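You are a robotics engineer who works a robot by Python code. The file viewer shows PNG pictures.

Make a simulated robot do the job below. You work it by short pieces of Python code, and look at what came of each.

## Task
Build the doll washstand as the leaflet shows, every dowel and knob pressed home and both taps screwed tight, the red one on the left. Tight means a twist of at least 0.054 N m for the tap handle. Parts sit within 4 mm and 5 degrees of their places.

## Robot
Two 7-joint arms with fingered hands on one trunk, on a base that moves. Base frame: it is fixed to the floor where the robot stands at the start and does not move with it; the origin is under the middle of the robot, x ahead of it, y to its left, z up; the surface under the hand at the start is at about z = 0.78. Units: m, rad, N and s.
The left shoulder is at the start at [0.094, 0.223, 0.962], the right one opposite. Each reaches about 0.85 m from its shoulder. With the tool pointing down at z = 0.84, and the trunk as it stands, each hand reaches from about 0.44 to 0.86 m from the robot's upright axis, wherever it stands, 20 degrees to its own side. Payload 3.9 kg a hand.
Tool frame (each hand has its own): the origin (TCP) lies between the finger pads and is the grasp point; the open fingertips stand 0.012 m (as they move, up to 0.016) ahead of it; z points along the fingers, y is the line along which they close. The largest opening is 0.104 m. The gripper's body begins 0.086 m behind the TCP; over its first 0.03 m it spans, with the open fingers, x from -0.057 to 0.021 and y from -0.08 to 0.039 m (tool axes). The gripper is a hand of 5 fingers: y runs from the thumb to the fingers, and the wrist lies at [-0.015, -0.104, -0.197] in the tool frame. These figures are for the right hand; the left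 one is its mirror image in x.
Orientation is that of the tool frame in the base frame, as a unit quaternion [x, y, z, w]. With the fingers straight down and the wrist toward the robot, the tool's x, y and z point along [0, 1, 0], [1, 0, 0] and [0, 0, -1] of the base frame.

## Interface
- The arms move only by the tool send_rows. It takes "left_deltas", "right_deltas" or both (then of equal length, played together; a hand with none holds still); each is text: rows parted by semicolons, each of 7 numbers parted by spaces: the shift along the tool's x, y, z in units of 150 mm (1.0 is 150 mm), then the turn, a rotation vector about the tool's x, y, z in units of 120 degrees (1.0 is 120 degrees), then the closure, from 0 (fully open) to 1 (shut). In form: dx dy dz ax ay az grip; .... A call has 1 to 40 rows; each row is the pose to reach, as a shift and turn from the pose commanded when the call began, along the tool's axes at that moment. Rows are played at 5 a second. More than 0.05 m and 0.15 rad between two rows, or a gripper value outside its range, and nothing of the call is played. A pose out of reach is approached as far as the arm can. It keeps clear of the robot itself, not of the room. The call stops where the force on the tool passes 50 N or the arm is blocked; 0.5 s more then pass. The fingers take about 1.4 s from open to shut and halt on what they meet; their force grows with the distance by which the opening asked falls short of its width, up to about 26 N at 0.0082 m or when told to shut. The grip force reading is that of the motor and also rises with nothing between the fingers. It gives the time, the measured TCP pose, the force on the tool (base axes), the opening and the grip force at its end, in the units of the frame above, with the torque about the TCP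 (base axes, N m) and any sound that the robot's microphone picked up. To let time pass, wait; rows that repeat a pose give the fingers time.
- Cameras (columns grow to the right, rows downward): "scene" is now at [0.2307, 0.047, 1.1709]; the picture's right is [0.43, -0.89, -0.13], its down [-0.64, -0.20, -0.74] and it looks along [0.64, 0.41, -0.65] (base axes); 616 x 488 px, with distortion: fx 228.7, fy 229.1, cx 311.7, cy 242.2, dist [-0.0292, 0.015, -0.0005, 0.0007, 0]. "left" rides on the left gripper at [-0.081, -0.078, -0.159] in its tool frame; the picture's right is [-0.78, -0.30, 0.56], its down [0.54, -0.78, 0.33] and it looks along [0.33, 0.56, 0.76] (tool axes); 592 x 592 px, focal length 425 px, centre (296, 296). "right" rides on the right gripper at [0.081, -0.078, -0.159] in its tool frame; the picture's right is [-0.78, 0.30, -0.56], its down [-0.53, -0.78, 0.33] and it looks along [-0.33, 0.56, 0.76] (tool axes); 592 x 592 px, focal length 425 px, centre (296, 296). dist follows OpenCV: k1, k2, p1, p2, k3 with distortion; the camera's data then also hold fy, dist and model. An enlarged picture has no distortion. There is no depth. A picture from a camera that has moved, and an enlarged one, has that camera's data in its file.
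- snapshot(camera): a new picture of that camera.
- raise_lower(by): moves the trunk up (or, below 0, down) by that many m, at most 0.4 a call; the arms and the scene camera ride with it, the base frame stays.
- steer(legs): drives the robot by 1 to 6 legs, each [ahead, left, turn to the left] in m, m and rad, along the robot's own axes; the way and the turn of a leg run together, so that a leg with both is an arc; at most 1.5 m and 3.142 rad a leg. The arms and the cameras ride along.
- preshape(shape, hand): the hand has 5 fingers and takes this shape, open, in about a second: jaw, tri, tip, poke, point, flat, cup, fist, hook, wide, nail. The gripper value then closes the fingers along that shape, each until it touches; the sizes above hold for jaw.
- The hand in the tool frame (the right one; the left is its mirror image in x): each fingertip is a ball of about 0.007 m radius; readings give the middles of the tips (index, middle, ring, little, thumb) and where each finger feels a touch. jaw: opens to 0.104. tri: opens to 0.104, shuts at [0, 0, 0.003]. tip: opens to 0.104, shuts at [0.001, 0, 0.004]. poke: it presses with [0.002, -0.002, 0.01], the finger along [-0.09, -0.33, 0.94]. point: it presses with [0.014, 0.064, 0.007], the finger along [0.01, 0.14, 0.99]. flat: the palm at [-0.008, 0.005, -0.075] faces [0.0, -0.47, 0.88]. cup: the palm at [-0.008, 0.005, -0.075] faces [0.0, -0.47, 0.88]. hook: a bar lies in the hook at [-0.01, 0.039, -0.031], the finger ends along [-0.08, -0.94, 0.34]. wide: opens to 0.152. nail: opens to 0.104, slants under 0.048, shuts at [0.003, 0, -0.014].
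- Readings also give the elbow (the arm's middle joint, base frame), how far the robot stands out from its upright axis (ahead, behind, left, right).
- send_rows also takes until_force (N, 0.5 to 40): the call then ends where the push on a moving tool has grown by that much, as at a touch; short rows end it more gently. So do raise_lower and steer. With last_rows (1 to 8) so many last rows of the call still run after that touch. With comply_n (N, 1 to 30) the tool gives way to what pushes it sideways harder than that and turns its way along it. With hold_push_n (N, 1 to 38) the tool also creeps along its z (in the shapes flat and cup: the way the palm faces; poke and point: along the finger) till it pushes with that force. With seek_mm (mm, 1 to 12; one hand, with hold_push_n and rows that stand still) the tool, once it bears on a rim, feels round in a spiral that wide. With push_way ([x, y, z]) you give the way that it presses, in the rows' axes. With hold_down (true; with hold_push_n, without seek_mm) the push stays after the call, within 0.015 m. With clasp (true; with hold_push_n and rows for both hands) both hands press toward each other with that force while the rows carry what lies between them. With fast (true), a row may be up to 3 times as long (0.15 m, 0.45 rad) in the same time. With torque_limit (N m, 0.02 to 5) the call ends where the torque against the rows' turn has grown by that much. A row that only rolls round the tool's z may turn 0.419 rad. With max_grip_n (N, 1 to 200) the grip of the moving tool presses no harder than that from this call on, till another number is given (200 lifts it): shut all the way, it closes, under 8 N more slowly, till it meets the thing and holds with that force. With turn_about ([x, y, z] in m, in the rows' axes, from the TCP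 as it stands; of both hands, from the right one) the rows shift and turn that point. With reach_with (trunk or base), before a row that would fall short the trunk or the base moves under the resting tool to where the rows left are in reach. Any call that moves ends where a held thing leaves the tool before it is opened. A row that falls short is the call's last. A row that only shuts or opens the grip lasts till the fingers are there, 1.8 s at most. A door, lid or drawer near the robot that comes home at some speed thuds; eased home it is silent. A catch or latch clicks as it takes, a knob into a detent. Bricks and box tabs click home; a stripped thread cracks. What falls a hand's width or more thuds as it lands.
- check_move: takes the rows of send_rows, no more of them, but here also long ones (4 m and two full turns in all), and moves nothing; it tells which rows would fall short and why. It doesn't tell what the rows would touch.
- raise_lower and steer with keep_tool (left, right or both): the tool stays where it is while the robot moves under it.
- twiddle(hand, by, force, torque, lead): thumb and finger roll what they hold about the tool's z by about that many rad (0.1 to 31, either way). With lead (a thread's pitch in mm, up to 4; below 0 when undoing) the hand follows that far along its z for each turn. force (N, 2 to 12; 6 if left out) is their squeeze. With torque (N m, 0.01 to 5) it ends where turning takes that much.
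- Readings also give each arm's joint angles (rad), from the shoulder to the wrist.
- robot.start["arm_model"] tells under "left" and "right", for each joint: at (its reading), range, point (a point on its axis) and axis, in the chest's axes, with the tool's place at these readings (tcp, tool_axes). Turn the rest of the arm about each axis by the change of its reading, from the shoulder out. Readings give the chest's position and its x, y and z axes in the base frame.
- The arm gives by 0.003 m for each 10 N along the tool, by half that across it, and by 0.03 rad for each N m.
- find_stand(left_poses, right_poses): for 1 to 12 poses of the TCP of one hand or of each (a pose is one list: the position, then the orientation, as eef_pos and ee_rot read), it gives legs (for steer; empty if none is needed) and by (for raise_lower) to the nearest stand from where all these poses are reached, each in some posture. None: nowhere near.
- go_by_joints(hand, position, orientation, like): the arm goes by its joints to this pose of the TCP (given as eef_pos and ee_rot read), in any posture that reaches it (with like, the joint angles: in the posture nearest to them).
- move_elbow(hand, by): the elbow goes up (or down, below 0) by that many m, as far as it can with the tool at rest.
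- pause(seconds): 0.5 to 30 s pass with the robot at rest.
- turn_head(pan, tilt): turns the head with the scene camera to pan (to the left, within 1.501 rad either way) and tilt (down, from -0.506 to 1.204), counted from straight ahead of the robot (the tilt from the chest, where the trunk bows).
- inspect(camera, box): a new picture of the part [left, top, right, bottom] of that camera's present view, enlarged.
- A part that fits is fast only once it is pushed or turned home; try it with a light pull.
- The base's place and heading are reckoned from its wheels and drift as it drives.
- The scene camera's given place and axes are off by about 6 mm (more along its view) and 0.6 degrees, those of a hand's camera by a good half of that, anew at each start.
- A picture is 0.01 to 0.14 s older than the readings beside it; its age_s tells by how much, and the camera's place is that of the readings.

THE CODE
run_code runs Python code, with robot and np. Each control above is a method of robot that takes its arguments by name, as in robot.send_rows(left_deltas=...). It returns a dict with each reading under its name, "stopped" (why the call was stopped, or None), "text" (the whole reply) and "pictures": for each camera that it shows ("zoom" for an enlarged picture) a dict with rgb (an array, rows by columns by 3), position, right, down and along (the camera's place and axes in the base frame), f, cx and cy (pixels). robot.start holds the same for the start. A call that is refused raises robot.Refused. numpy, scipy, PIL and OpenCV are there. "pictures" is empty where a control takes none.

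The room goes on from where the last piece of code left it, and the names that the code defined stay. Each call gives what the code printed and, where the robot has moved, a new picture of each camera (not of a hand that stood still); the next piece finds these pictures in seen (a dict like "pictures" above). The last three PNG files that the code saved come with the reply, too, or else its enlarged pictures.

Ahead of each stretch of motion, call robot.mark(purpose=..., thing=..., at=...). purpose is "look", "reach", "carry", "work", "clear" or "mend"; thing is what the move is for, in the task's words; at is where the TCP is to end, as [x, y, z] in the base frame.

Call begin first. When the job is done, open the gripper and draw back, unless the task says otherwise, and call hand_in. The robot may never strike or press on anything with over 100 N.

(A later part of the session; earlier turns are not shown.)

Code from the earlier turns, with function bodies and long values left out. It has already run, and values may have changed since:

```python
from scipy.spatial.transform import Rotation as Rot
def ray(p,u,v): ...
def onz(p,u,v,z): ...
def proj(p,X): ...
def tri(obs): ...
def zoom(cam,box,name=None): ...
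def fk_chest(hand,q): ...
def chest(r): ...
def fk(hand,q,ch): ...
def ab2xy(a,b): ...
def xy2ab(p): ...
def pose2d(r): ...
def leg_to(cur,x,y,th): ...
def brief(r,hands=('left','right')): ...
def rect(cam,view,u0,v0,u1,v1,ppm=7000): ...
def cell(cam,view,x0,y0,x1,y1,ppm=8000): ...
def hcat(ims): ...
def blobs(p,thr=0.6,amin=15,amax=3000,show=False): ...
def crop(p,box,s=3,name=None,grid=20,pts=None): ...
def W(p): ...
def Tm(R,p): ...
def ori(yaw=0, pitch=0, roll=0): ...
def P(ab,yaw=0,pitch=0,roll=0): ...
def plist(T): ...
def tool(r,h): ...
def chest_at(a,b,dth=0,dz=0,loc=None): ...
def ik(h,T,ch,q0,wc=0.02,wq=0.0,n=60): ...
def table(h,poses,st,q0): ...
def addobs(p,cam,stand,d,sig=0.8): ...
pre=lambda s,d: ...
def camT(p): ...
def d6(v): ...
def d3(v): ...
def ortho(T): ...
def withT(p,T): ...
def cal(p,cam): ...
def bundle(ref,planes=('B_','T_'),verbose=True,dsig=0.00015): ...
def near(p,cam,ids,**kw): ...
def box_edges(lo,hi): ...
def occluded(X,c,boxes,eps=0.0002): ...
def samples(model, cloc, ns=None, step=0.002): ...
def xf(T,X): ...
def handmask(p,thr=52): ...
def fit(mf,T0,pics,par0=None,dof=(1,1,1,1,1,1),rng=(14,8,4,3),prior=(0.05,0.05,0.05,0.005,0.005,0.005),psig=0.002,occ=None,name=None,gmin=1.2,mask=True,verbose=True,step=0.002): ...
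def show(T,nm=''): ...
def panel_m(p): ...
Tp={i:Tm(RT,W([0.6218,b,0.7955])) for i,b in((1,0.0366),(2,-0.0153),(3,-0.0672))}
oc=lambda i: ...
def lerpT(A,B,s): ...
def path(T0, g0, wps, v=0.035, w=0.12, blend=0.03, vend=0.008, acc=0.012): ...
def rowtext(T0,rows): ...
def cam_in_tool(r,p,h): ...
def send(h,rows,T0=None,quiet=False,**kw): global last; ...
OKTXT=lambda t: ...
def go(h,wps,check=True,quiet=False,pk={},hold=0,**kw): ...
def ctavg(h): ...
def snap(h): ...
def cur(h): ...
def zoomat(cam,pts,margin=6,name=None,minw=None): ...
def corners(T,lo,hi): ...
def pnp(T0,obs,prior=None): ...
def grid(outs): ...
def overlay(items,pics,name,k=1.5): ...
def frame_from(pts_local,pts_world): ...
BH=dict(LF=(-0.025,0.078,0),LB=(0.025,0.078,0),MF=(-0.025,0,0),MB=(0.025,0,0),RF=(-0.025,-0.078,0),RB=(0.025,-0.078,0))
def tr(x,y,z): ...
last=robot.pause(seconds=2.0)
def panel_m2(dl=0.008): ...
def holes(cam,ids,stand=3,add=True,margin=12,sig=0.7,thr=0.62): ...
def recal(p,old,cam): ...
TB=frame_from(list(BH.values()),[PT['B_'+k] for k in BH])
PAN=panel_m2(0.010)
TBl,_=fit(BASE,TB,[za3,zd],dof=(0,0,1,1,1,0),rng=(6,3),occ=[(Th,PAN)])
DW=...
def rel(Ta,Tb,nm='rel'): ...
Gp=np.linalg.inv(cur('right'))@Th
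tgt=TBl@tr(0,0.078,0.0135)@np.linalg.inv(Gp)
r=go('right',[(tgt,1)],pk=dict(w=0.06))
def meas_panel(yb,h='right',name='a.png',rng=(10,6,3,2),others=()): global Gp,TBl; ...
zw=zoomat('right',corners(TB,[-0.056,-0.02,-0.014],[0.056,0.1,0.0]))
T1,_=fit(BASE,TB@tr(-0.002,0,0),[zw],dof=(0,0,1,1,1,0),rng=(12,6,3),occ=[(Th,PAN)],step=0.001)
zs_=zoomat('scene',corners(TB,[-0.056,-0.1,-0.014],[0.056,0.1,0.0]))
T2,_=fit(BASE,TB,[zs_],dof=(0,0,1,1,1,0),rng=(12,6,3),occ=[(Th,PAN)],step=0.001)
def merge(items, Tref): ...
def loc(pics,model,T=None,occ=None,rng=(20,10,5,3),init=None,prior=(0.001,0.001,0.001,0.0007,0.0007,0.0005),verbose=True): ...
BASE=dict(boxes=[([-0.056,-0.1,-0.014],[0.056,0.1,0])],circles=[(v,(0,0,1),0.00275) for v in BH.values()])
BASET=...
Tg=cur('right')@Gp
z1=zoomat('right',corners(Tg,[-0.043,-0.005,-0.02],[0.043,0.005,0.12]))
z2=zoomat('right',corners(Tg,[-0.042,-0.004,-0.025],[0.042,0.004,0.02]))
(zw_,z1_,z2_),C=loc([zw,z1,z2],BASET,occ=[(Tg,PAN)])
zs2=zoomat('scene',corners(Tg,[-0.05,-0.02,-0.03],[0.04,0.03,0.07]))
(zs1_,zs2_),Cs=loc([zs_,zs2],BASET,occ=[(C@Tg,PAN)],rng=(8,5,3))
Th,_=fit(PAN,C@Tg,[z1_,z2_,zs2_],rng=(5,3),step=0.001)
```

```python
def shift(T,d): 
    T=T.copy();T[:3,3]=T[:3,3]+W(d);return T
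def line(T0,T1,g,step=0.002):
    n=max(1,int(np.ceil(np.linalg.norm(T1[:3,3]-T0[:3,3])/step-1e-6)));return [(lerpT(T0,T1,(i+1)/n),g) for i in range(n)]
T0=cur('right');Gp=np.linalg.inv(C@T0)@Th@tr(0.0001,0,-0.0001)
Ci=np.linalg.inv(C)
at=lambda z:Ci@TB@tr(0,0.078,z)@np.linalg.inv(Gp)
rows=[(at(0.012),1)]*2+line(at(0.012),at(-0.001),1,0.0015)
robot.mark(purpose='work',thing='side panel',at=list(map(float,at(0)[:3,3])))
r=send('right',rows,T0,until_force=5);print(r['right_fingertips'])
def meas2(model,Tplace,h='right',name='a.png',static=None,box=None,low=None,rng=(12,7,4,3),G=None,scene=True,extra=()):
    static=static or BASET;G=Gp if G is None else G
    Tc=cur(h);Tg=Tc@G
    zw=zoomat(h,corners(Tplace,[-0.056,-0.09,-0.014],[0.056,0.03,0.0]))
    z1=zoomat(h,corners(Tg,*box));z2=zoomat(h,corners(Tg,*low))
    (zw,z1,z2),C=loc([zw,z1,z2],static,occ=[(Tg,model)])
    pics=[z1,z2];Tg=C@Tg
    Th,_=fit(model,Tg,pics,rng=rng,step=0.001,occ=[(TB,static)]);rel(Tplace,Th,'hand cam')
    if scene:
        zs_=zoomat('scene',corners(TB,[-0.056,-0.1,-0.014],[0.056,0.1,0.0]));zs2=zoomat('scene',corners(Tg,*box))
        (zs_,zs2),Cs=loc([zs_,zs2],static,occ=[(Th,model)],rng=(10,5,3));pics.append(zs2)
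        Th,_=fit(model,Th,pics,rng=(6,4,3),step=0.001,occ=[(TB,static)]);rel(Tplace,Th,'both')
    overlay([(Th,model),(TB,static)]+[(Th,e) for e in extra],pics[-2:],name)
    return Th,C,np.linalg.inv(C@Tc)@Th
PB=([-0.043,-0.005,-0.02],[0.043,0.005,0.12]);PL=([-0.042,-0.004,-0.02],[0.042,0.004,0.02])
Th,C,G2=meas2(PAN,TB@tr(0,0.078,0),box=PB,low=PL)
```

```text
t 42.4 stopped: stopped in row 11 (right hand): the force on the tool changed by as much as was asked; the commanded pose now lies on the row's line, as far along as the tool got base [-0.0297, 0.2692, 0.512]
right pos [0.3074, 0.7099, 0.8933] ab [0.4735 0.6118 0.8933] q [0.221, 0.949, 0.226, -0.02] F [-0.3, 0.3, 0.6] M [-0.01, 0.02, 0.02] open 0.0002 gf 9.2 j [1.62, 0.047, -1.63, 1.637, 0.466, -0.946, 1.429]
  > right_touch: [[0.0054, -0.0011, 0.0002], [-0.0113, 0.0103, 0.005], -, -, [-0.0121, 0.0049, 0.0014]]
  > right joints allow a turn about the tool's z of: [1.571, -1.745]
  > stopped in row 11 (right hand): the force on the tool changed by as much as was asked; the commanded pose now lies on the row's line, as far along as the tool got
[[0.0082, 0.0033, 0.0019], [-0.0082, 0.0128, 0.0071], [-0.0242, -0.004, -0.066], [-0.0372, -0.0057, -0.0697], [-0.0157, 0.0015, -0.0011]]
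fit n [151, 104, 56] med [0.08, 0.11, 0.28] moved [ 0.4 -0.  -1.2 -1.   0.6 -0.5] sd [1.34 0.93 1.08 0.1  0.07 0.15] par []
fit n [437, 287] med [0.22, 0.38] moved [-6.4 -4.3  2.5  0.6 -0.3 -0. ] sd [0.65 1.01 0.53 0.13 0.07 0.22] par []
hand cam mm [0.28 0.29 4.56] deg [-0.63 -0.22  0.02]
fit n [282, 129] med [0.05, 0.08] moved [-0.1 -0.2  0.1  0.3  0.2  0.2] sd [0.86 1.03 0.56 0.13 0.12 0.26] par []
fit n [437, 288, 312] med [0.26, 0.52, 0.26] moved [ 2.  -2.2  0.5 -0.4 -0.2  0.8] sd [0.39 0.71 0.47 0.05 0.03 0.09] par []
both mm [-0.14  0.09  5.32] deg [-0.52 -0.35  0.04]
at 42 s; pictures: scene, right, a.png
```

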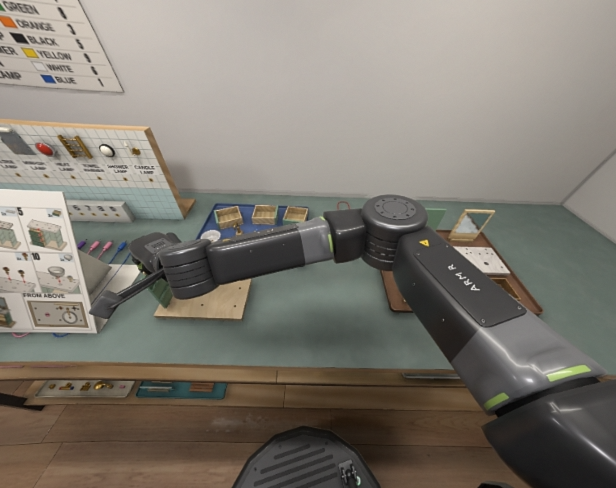

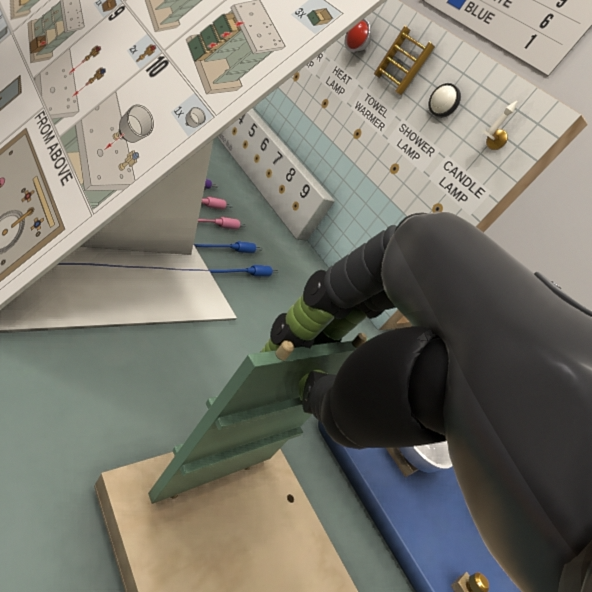

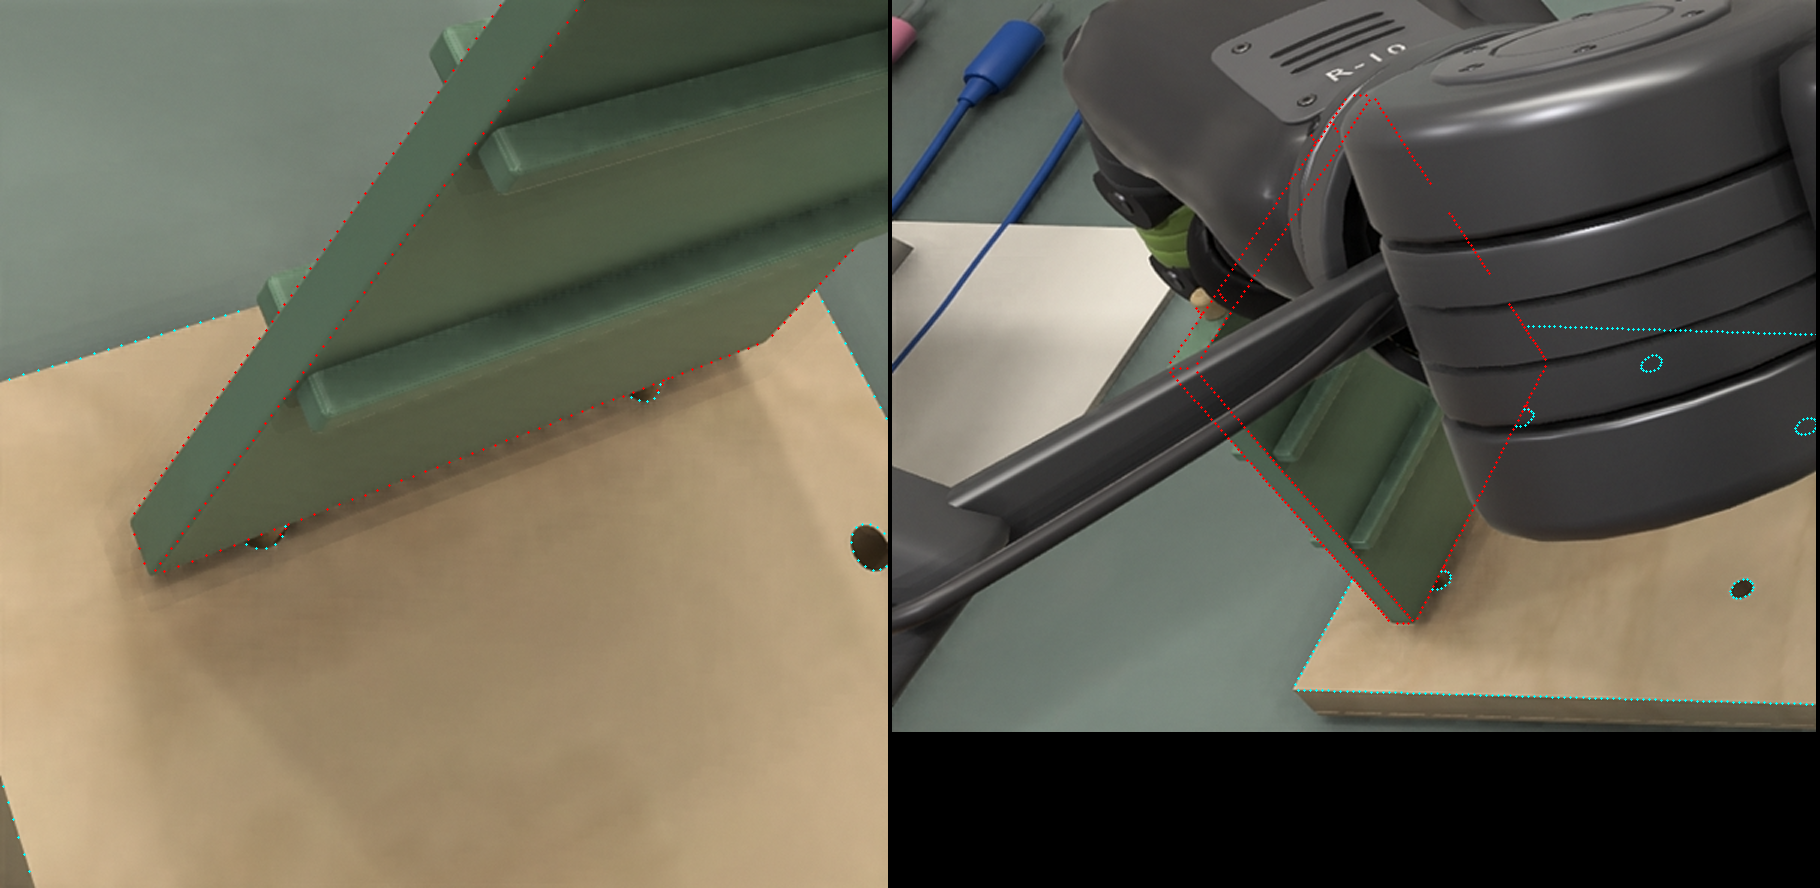

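```python
Gp=G2
T0=cur('right');r=send('right',line(T0,shift(T0,[0,0,-0.011]),1,0.001),T0,until_force=14);print(r['right_fingertips'])
Th,C,G2=meas2(PAN,TB@tr(0,0.078,0),box=PB,low=PL,rng=(25,14,7,4,3))
```

```text
t 45.2 stopped: None base [-0.0297, 0.2692, 0.512]
right pos [0.3081, 0.7095, 0.8874] ab [0.4741 0.6112 0.8874] q [0.221, 0.947, 0.231, -0.02] F [-0.1, 0.6, 7.3] M [0.0, -0.06, -0.05] open 0.0002 gf 9.0 j [1.597, 0.049, -1.632, 1.634, 0.431, -0.939, 1.436]
  > right_touch: [[0.0051, 0.0001, 0.0], [-0.0108, 0.0115, 0.0059], -, -, [-0.0113, 0.0061, 0.0009]]
  > right joints allow a turn about the tool's z of: [1.571, -1.745]
[[0.0078, 0.0027, 0.0018], [-0.0084, 0.0146, 0.0069], [-0.0242, -0.004, -0.066], [-0.0372, -0.0057, -0.0697], [-0.0141, 0.0023, -0.0021]]
fit n [146, 101, 50] med [0.07, 0.09, 0.22] moved [ 0.2  0.1 -0.2 -1.4  0.  -1.1] sd [0.93 0.93 0.73 0.09 0.07 0.15] par []
fit n [433, 261] med [0.56, 0.48] moved [-36.   45.8   3.5  -1.8  -1.1  -0.3] sd [0.99 1.43 0.86 0.19 0.09 0.31] par []
hand cam mm [-1.2  -0.56  0.49] deg [-2.03  2.    0.2 ]
fit n [268, 123] med [0.05, 0.06] moved [-0.1 -0.1  0.   0.5  0.1 -0. ] sd [0.86 1.01 0.57 0.13 0.12 0.25] par []
fit n [448, 265, 309] med [0.61, 0.46, 0.62] moved [ 2.5 -5.3  1.  -0.1 -0.1  0.2] sd [0.57 0.97 0.66 0.08 0.05 0.13] par []
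both mm [-1.32 -0.66  0.7 ] deg [-1.88  1.7   0.26]
at 45 s; pictures: scene, right, a.png
```

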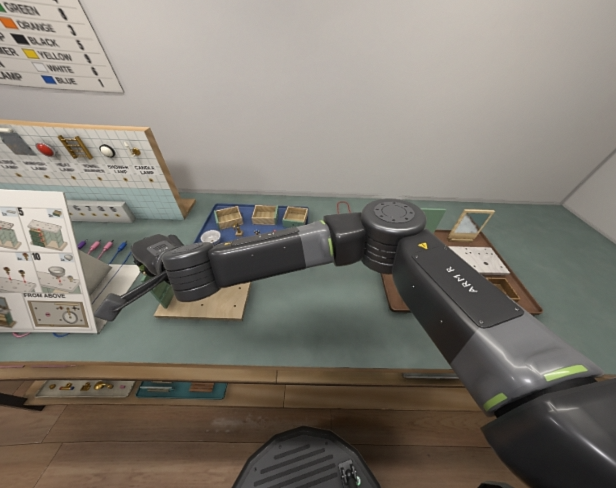

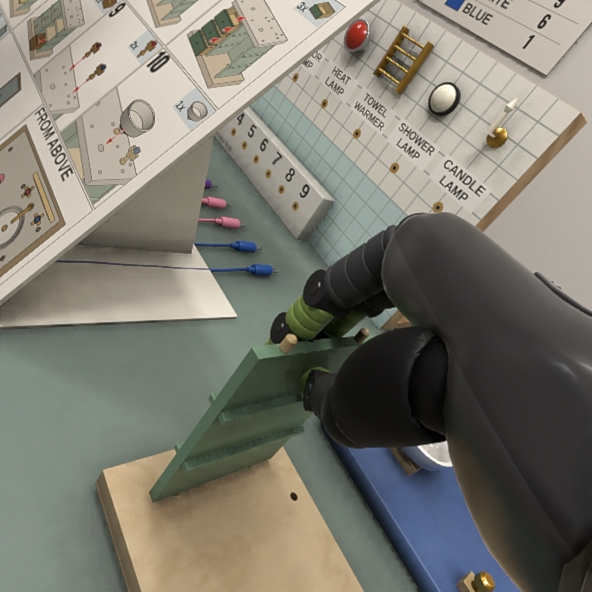

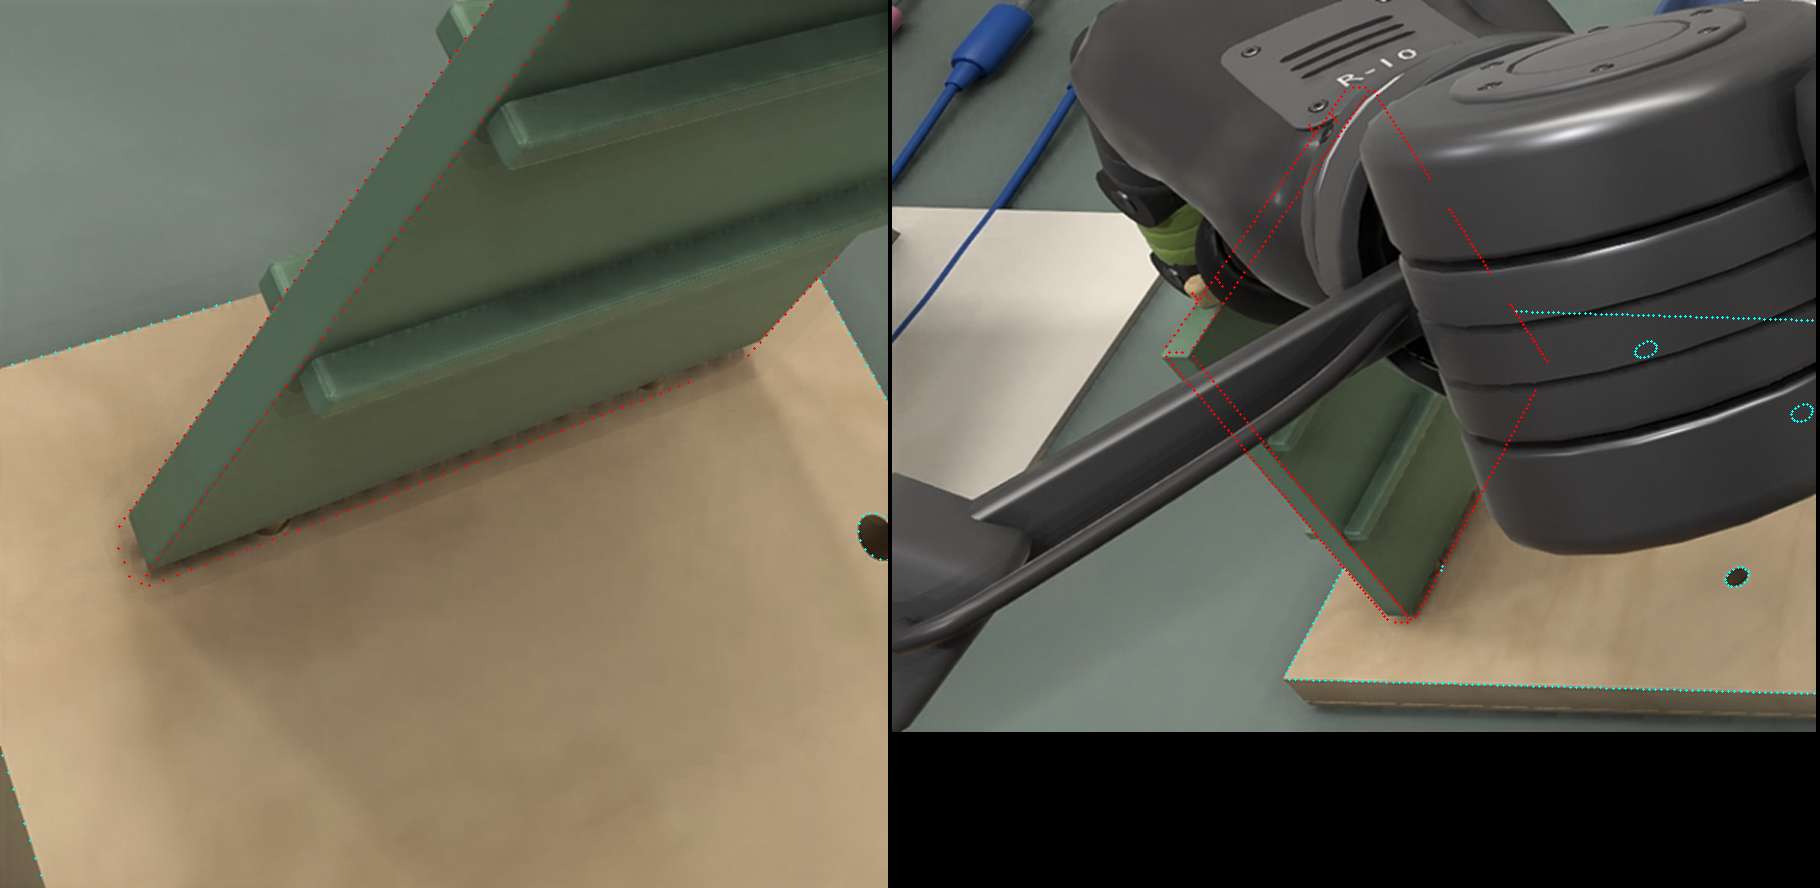

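```python
robot.mark(purpose='clear',thing='side panel',at=list(map(float,shift(cur('right'),[0,0,0.06])[:3,3])))
T0=cur('right');T1=shift(T0,[0,0,0.004])
rows=[(lerpT(T0,T1,0.5),1),(T1,0.9),(T1,0.75),(T1,0.6),(T1,0.6)]+path(T1,0.6,[(shift(T1,[0,0,0.055]),0.6)])
r=send('right',rows,T0)
Tg=TB@tr(0,0.078,0.003)
z1=zoomat('right',corners(Tg,*PB));z2=zoomat('scene',corners(Tg,*PB))
overlay([(Tg,PAN),(TB,BASET)],[z1,z2],'a.png')
```

```text
t 48.5 stopped: None base [-0.0297, 0.2692, 0.512]
right pos [0.3083, 0.71, 0.9397] ab [0.4744 0.6117 0.9397] q [0.221, 0.948, 0.227, -0.022] F [-0.1, -0.3, -1.1] M [-0.01, 0.05, 0.0] open 0.0412 gf 0.1 j [1.702, 0.049, -1.573, 1.649, 0.579, -0.977, 1.381]
  > right joints allow a turn about the tool's z of: [1.571, -0.698]
at 49 s; pictures: scene, right, a.png
```

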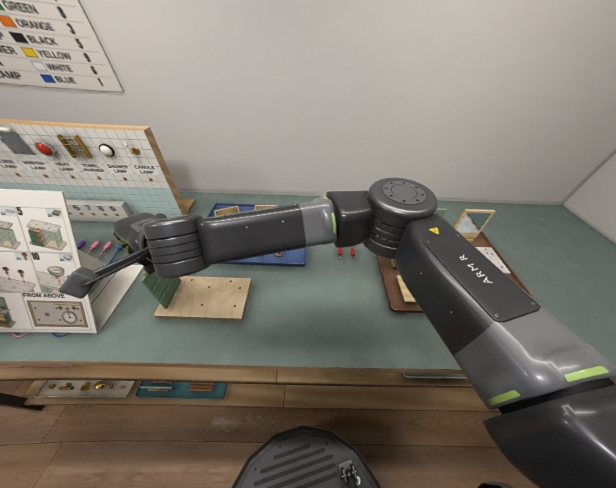

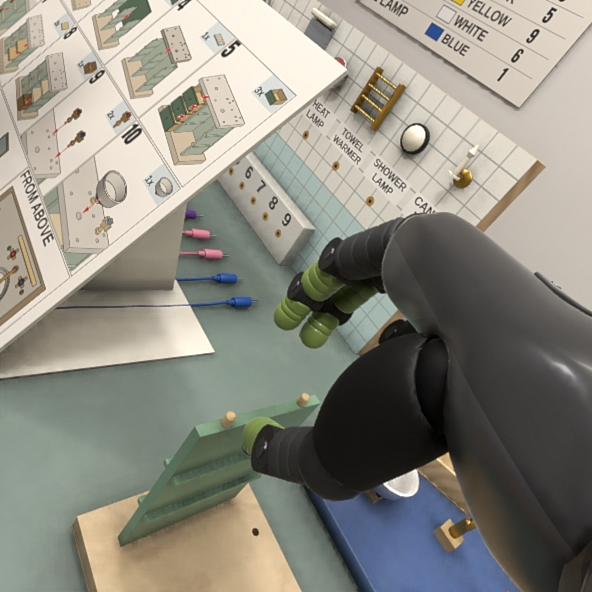

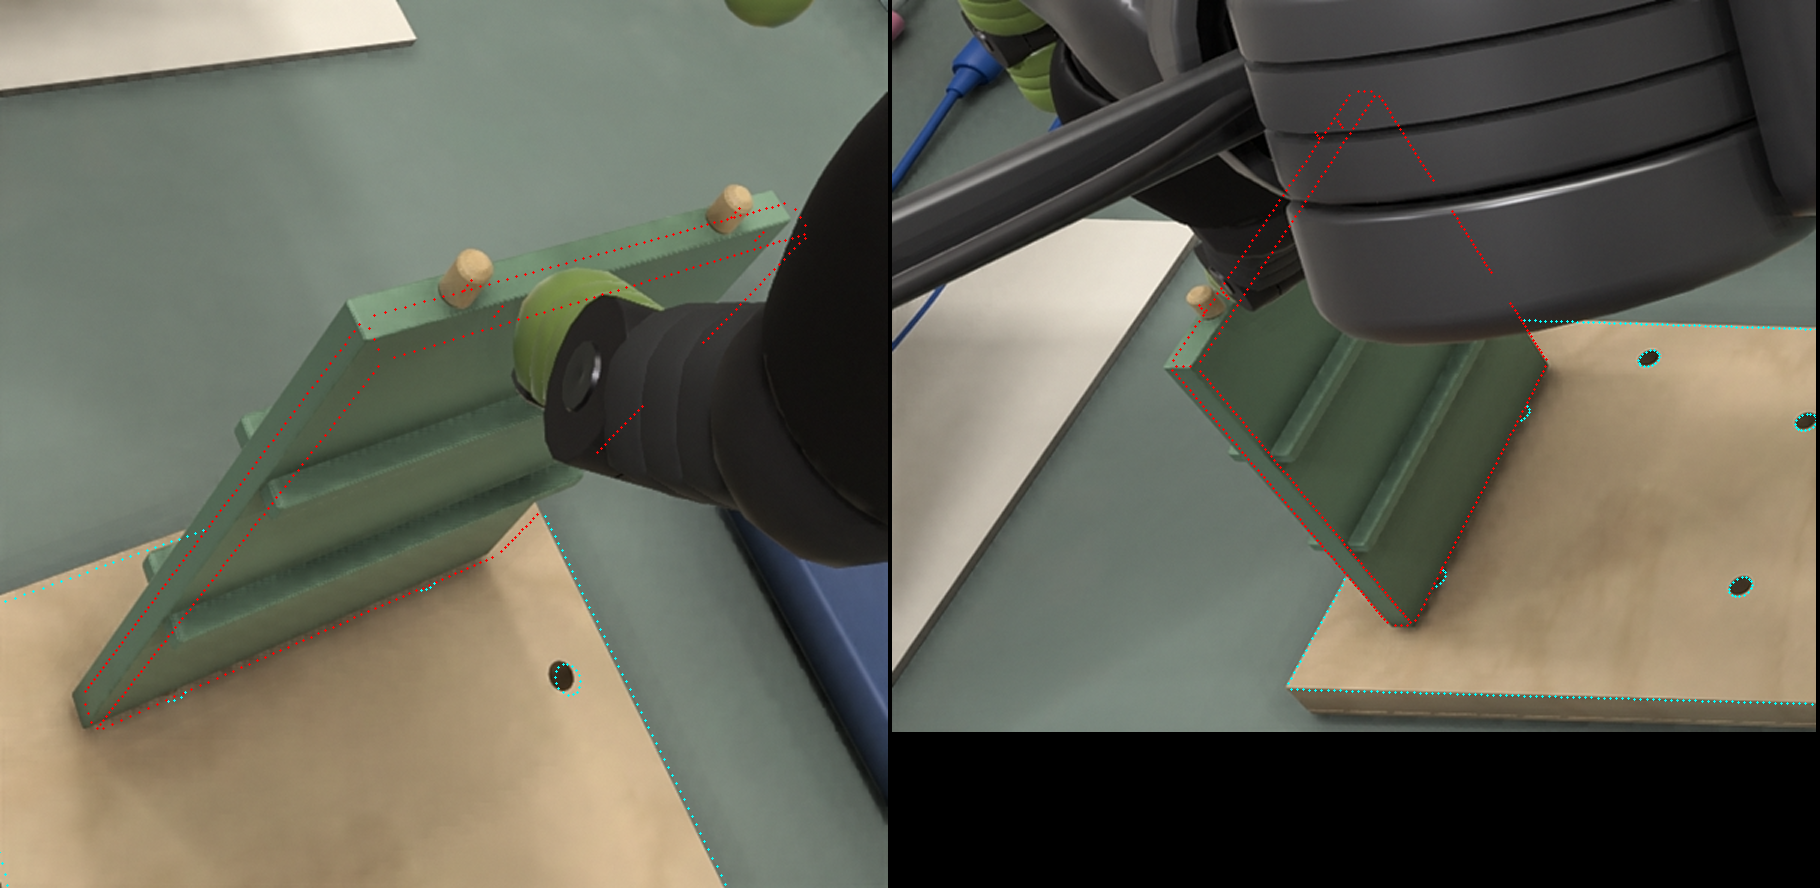

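```python
zw=zoomat('right',corners(TB,[-0.056,-0.02,-0.014],[0.056,0.1,0.0]))
(zw,z1),C=loc([zw,z1],BASET,occ=[(Tg,PAN)]);zs_=zoomat('scene',corners(TB,[-0.056,-0.1,-0.014],[0.056,0.1,0.0]));(zs_,z2),_=loc([zs_,z2],BASET,occ=[(Tg,PAN)],rng=(8,4,3))
TL_,_=fit(PAN,Tg@d6([-0.015,0,0,0,0,0]),[z1,z2],rng=(10,6,3),step=0.001);rel(TB@tr(0,0.078,0),TL_)
robot.mark(purpose='reach',thing='second side panel',at=list(map(float,W([0.6223,-0.0151,0.891]))))
r=go('right',[(P([0.49,0.52,0.965],60,5,15),0.62),(P([0.58,0.15,0.975],90),0.75),(P([0.6223,-0.0151,0.96],90),0.78),(P([0.6223,-0.0151,0.891],90),0.78,0.015)],pk=dict(v=0.042,blend=0.02))
z1=zoomat('right',corners(Tp[2],*PB));z2=zoomat('scene',corners(Tp[2],*PB))
T2_,_=fit(PAN,Tp[2],[z1],rng=(14,8,4,3),step=0.001,dof=(0,0,1,1,1,0));show(T2_);rel(cur('right'),T2_,'panel in tool')
overlay([(T2_,PAN),(Tp[1],PAN)],[z1,z2],'a.png')
```

```text
fit n [117, 85] med [0.05, 0.07] moved [-0.  -0.1  0.1 -1.   1.1  0.4] sd [0.94 1.   0.76 0.12 0.08 0.19] par []
fit n [446, 197] med [0.07, 0.1] moved [-0.4 -1.9 -0.1  0.3  0.   0.3] sd [0.97 1.   0.57 0.14 0.12 0.23] par []
fit n [514, 368] med [0.29, 0.25] moved [-5.9  6.   2.7 -0.3  0.  -1.5] sd [0.36 0.65 0.58 0.06 0.04 0.09] par []
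rel mm [-0.26  0.02  1.48] deg [-1.2   0.35  0.15]
t 54.1 stopped: None base [-0.0297, 0.2692, 0.512]
right pos [0.608, 0.1382, 0.8905] ab [ 0.6233 -0.0165  0.8905] q [-0.125, 0.992, 0.001, 0.002] F [0.2, 0.2, 0.4] M [0.0, -0.04, -0.01] open 0.023 gf 0.1 j [1.642, 1.225, -1.435, 1.269, 2.145, -1.44, -1.292]
  > right joints allow a turn about the tool's z of: [4.014, -1.745]
   rows 23 err mm [ 1.5 -1.4  0.9] mrad [-3. -5. -1.]
fit n [423] med [0.28] moved [ 0.   0.  -1.6  0.3  2.1  0. ] sd [0.   0.   1.18 0.03 0.03 0.  ] par []
 ab [ 0.6226 -0.013   0.7959] rpy [-0.05 -0.03 -0.12]
panel in tool mm [ 1.7   3.25 96.05] deg [ 179.78   -0.23 -179.84]
at 54 s; pictures: scene, right, a.png
```

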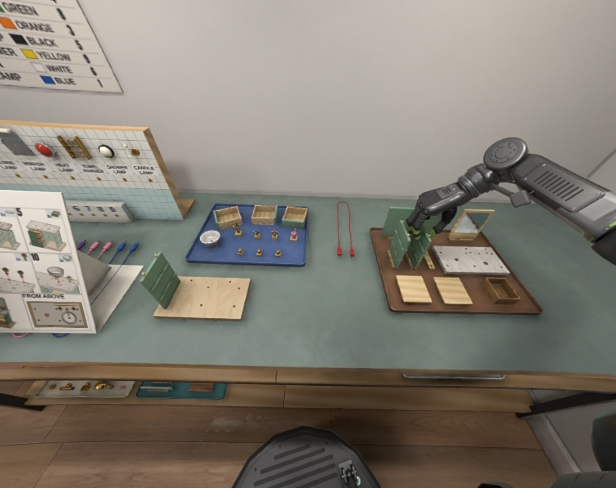

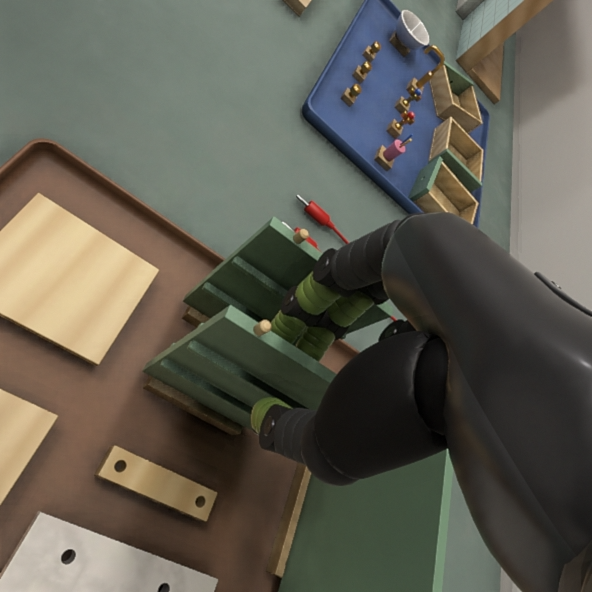

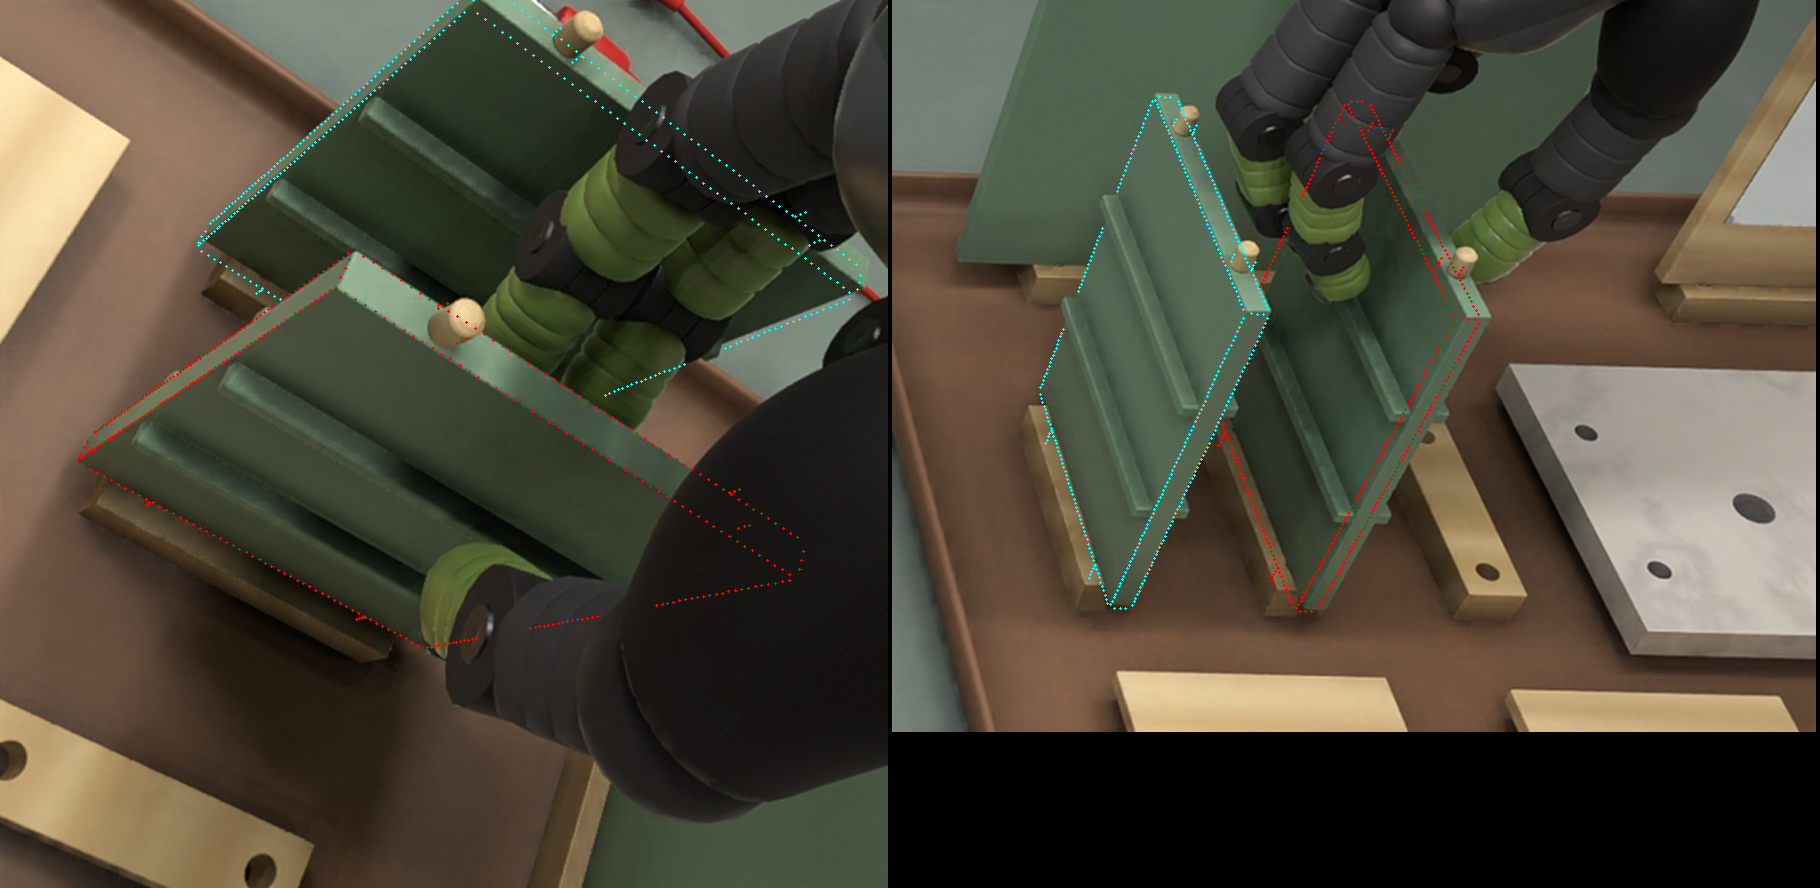

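```python
T0=cur('right');T1=T0@tr(0.001,0.002,0)
r=send('right',[(T1,0.9),(T1,1.0)],T0,max_grip_n=8);print(r['right_fingertips'])
if r['right_grasp_force']<6: r=send('right',[(T1,1.0)]*3,T1);print(r['right_fingertips'])
Gp=np.linalg.inv(T1)@T2_
robot.mark(purpose='carry',thing='second side panel',at=list(map(float,W([0.484,0.532,0.89]))))
T0=cur('right');r=go('right',[(shift(T0,[0,0,0.016]),1,0.006),(shift(T0,[0,0,0.035]),1,0.012)]);print(r['right_fingertips'])
Tg=cur('right')@Gp
z1=zoomat('right',corners(Tg,*PB),margin=15);z2=zoomat('scene',corners(Tg,*PB),margin=10)
overlay([(Tg,PAN)],[z1,z2],'a.png')
```

```text
t 55.6 stopped: None base [-0.0297, 0.2692, 0.512]
right pos [0.6088, 0.1401, 0.8919] ab [ 0.6245 -0.0149  0.8919] q [-0.125, 0.992, 0.001, 0.002] F [-1.2, 0.6, -0.3] M [0.02, -0.03, 0.02] open 0.0001 gf 8.2 j [1.667, 1.227, -1.475, 1.278, 2.159, -1.426, -1.293]
  > right_touch: [[0.0095, 0.0034, 0.0036], [-0.0087, 0.0032, 0.0056], -, -, [-0.0007, -0.0029, 0.004]]
  > right joints allow a turn about the tool's z of: [4.014, -1.745]
[[0.0086, 0.0082, 0.0045], [-0.0095, 0.007, 0.0053], [-0.0256, -0.0072, -0.0567], [-0.0354, -0.0073, -0.0631], [0.0009, -0.0091, 0.0043]]
t 57.2 stopped: None base [-0.0297, 0.2692, 0.512]
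right pos [0.6072, 0.1389, 0.9277] ab [ 0.6227 -0.0156  0.9277] q [-0.125, 0.992, 0.001, 0.002] F [-0.2, -0.3, -0.5] M [0.02, 0.04, -0.02] open 0.0001 gf 7.9 j [1.723, 1.218, -1.436, 1.265, 2.143, -1.503, -1.243]
  > right_touch: [[0.0093, 0.0031, 0.0041], [-0.0077, 0.0012, 0.0046], -, -, [-0.0001, -0.0025, 0.004]]
  > right joints allow a turn about the tool's z of: [4.189, -1.745]
   rows 5 err mm [ 0.4 -1.5  1.5] mrad [-1. -2. -2.]
[[0.0086, 0.0078, 0.0046], [-0.009, 0.0071, 0.005], [-0.0252, -0.0052, -0.0649], [-0.0373, -0.0063, -0.0706], [0.0009, -0.0091, 0.0043]]
at 57 s; pictures: scene, right, a.png
```

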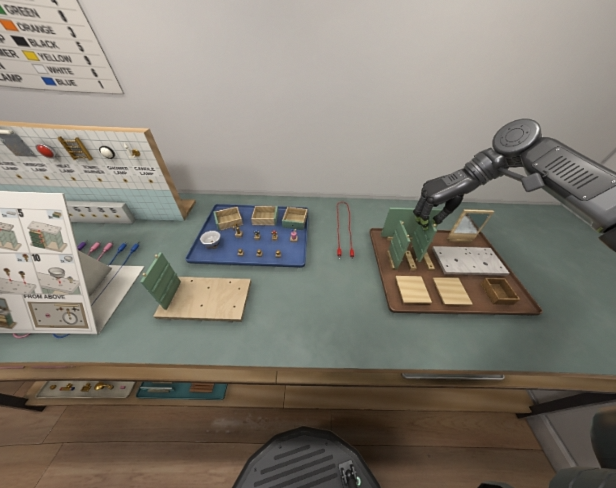

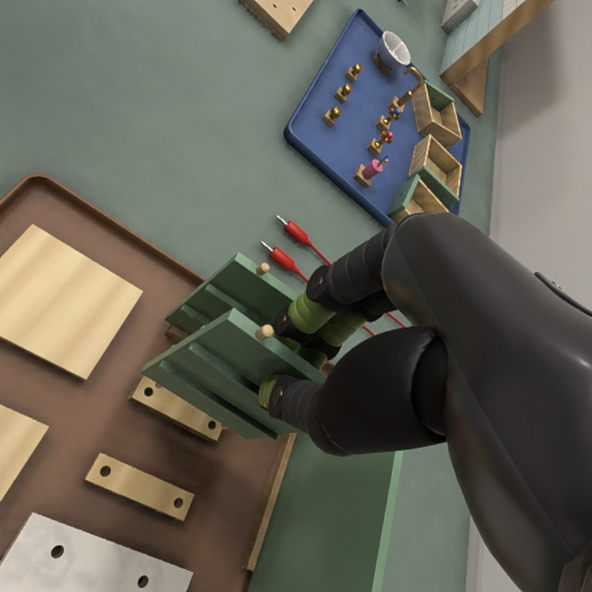

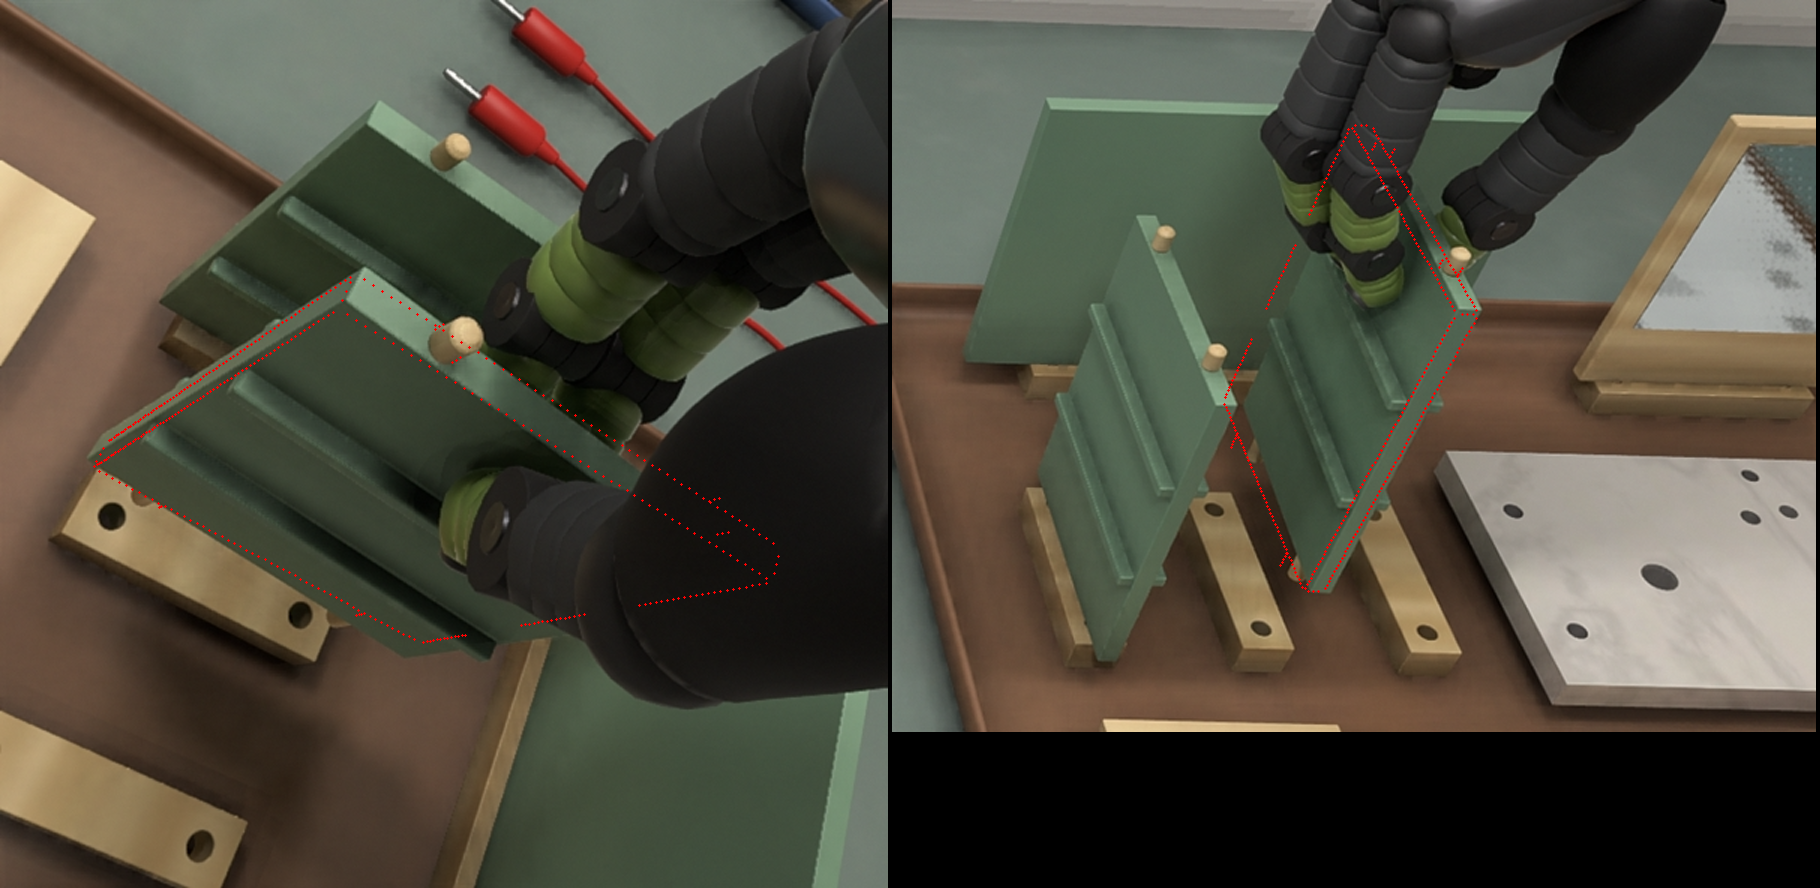

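```python
def k15(u,v,off=0): return ((u-off+0.5)/1.5-0.5,(v+0.5)/1.5-0.5)
obs=[(z1,[-0.04,-0.003,0.11],k15(356,303)),(z1,[-0.04,0.003,0.11],k15(365,267)),(z1,[-0.04,-0.003,0],k15(87,455)),(z1,[0.04,-0.003,0],k15(407,657)),(z1,[-0.025,0,0.1165],k15(467,333)),(z2,[-0.04,0.003,0],k15(1309,592,892)),(z2,[0.04,0.003,0],k15(1244,406,892))]
Th=pnp(Tg,obs);Th,_=fit(PAN,Th,[z1],rng=(6,4,3),step=0.001);Gp=np.linalg.inv(cur('right'))@Th;rel(cur('right'),Th)
tgt=TB@tr(0,0,0.017)@np.linalg.inv(Gp);show(tgt)
T0=cur('right')
r=go('right',[(shift(T0,[-0.11,0,0.004]),1),(shift(tgt,[0,-0.42,0.022]),1),(shift(tgt,[0,-0.03,0.018]),1),(tgt,1,0.015)],pk=dict(v=0.04,blend=0.015));print(r['right_fingertips'])
PANS=dict(boxes=[],occ=PAN['boxes']+PAN['occ'])
ST=merge([(TB,BASET),(TB@tr(0,0.078,0.001),PANS)],TB)
def meas2(model,Tplace,h='right',name='a.png',static=None,box=None,low=None,rng=(12,7,4,3),G=None,scene=True,extra=(),wide=([-0.056,-0.1,-0.014],[0.056,0.1,0.0])):
    static=static or BASET;G=Gp if G is None else G
    Tc=cur(h);Tg=Tc@G
    zw=zoomat(h,corners(TB,*wide))
    z1=zoomat(h,corners(Tg,*box));z2=zoomat(h,corners(Tg,*low))
    (zw,z1,z2),C=loc([zw,z1,z2],static,occ=[(Tg,model)])
    pics=[z1,z2];Tg=C@Tg
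    Th,_=fit(model,Tg,pics,rng=rng,step=0.001,occ=[(TB,static)]);rel(Tplace,Th,'hand cam')
    if scene:
        zs_=zoomat('scene',corners(TB,*wide));zs2=zoomat('scene',corners(Tg,*box))
        (zs_,zs2),Cs=loc([zs_,zs2],static,occ=[(Th,model)],rng=(10,5,3));pics.append(zs2)
        Th,_=fit(model,Th,pics,rng=(6,4,3),step=0.001,occ=[(TB,static)]);rel(Tplace,Th,'both')
    overlay([(Th,model),(TB,static)]+[(Th,e) for e in extra],[z1,pics[-1]],name)
    return Th,C,np.linalg.inv(C@Tc)@Th
Th,C,G2=meas2(PAN,TB,box=PB,low=PL,static=ST,extra=[DW])
```

```text
pnp res [-5.3 -1.5  2.  -1.  -1.1  1.  -1.7  0.5  3.5  2.  -1.  -1.1 -2.5 -1.7]
fit n [432] med [0.14] moved [-5.8 -4.8  2.9  0.3  0.  -1. ] sd [0.81 0.61 1.29 0.08 0.1  0.33] par []
rel mm [ 2.83 -0.85 95.04] deg [ 179.46   -1.29 -176.36]
 ab [0.4845 0.5323 0.9082] rpy [ 179.54    1.32 -176.76]
t 62.4 stopped: None base [-0.0297, 0.2692, 0.512]
right pos [0.3387, 0.6364, 0.9073] ab [0.4856 0.5328 0.9073] q [-0.151, 0.988, 0.005, 0.01] F [0.2, -0.2, -0.3] M [-0.04, 0.01, 0.03] open 0.0001 gf 8.1 j [1.77, 0.143, -1.571, 1.384, 1.703, -0.937, -0.148]
  > right_touch: [[0.0104, 0.0026, 0.0035], [-0.0081, 0.0011, 0.0044], -, -, [-0.0007, -0.0038, 0.0039]]
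  > right joints allow a turn about the tool's z of: [2.094, -1.047]
   rows 20 err mm [ 1.  -0.6 -0.5] mrad [1. 5. 2.]
[[0.0091, 0.0093, 0.0037], [-0.0077, 0.0058, 0.004], [-0.0256, -0.005, -0.0658], [-0.037, -0.0054, -0.07], [0.0007, -0.0094, 0.004]]
fit n [310, 131, 50] med [0.15, 0.07, 0.39] moved [-0.1 -0.1  0.4 -1.3 -0.8  1.3] sd [0.88 0.88 0.42 0.03 0.03 0.08] par []
fit n [433, 338] med [0.22, 0.29] moved [ 15.8 -31.4 -72.5   3.1   1.   -0.5] sd [0.43 0.39 0.68 0.05 0.06 0.18] par []
hand cam mm [ 4.91  1.11 14.73] deg [ 0.89 -1.48 -4.31]
fit n [385, 295] med [0.16, 0.23] moved [-0.5 -1.9  0.1  0.3 -0.1  0.3] sd [1.12 1.28 0.6  0.15 0.12 0.25] par []
fit n [430, 337, 462] med [0.25, 0.4, 0.25] moved [ 1.8  0.3  2.2 -0.1 -0.3  0.9] sd [0.33 0.37 0.54 0.03 0.04 0.11] par []
both mm [ 4.72  0.84 15.57] deg [ 0.99 -1.47 -4.18]
at 62 s; pictures: scene, right, a.png
```

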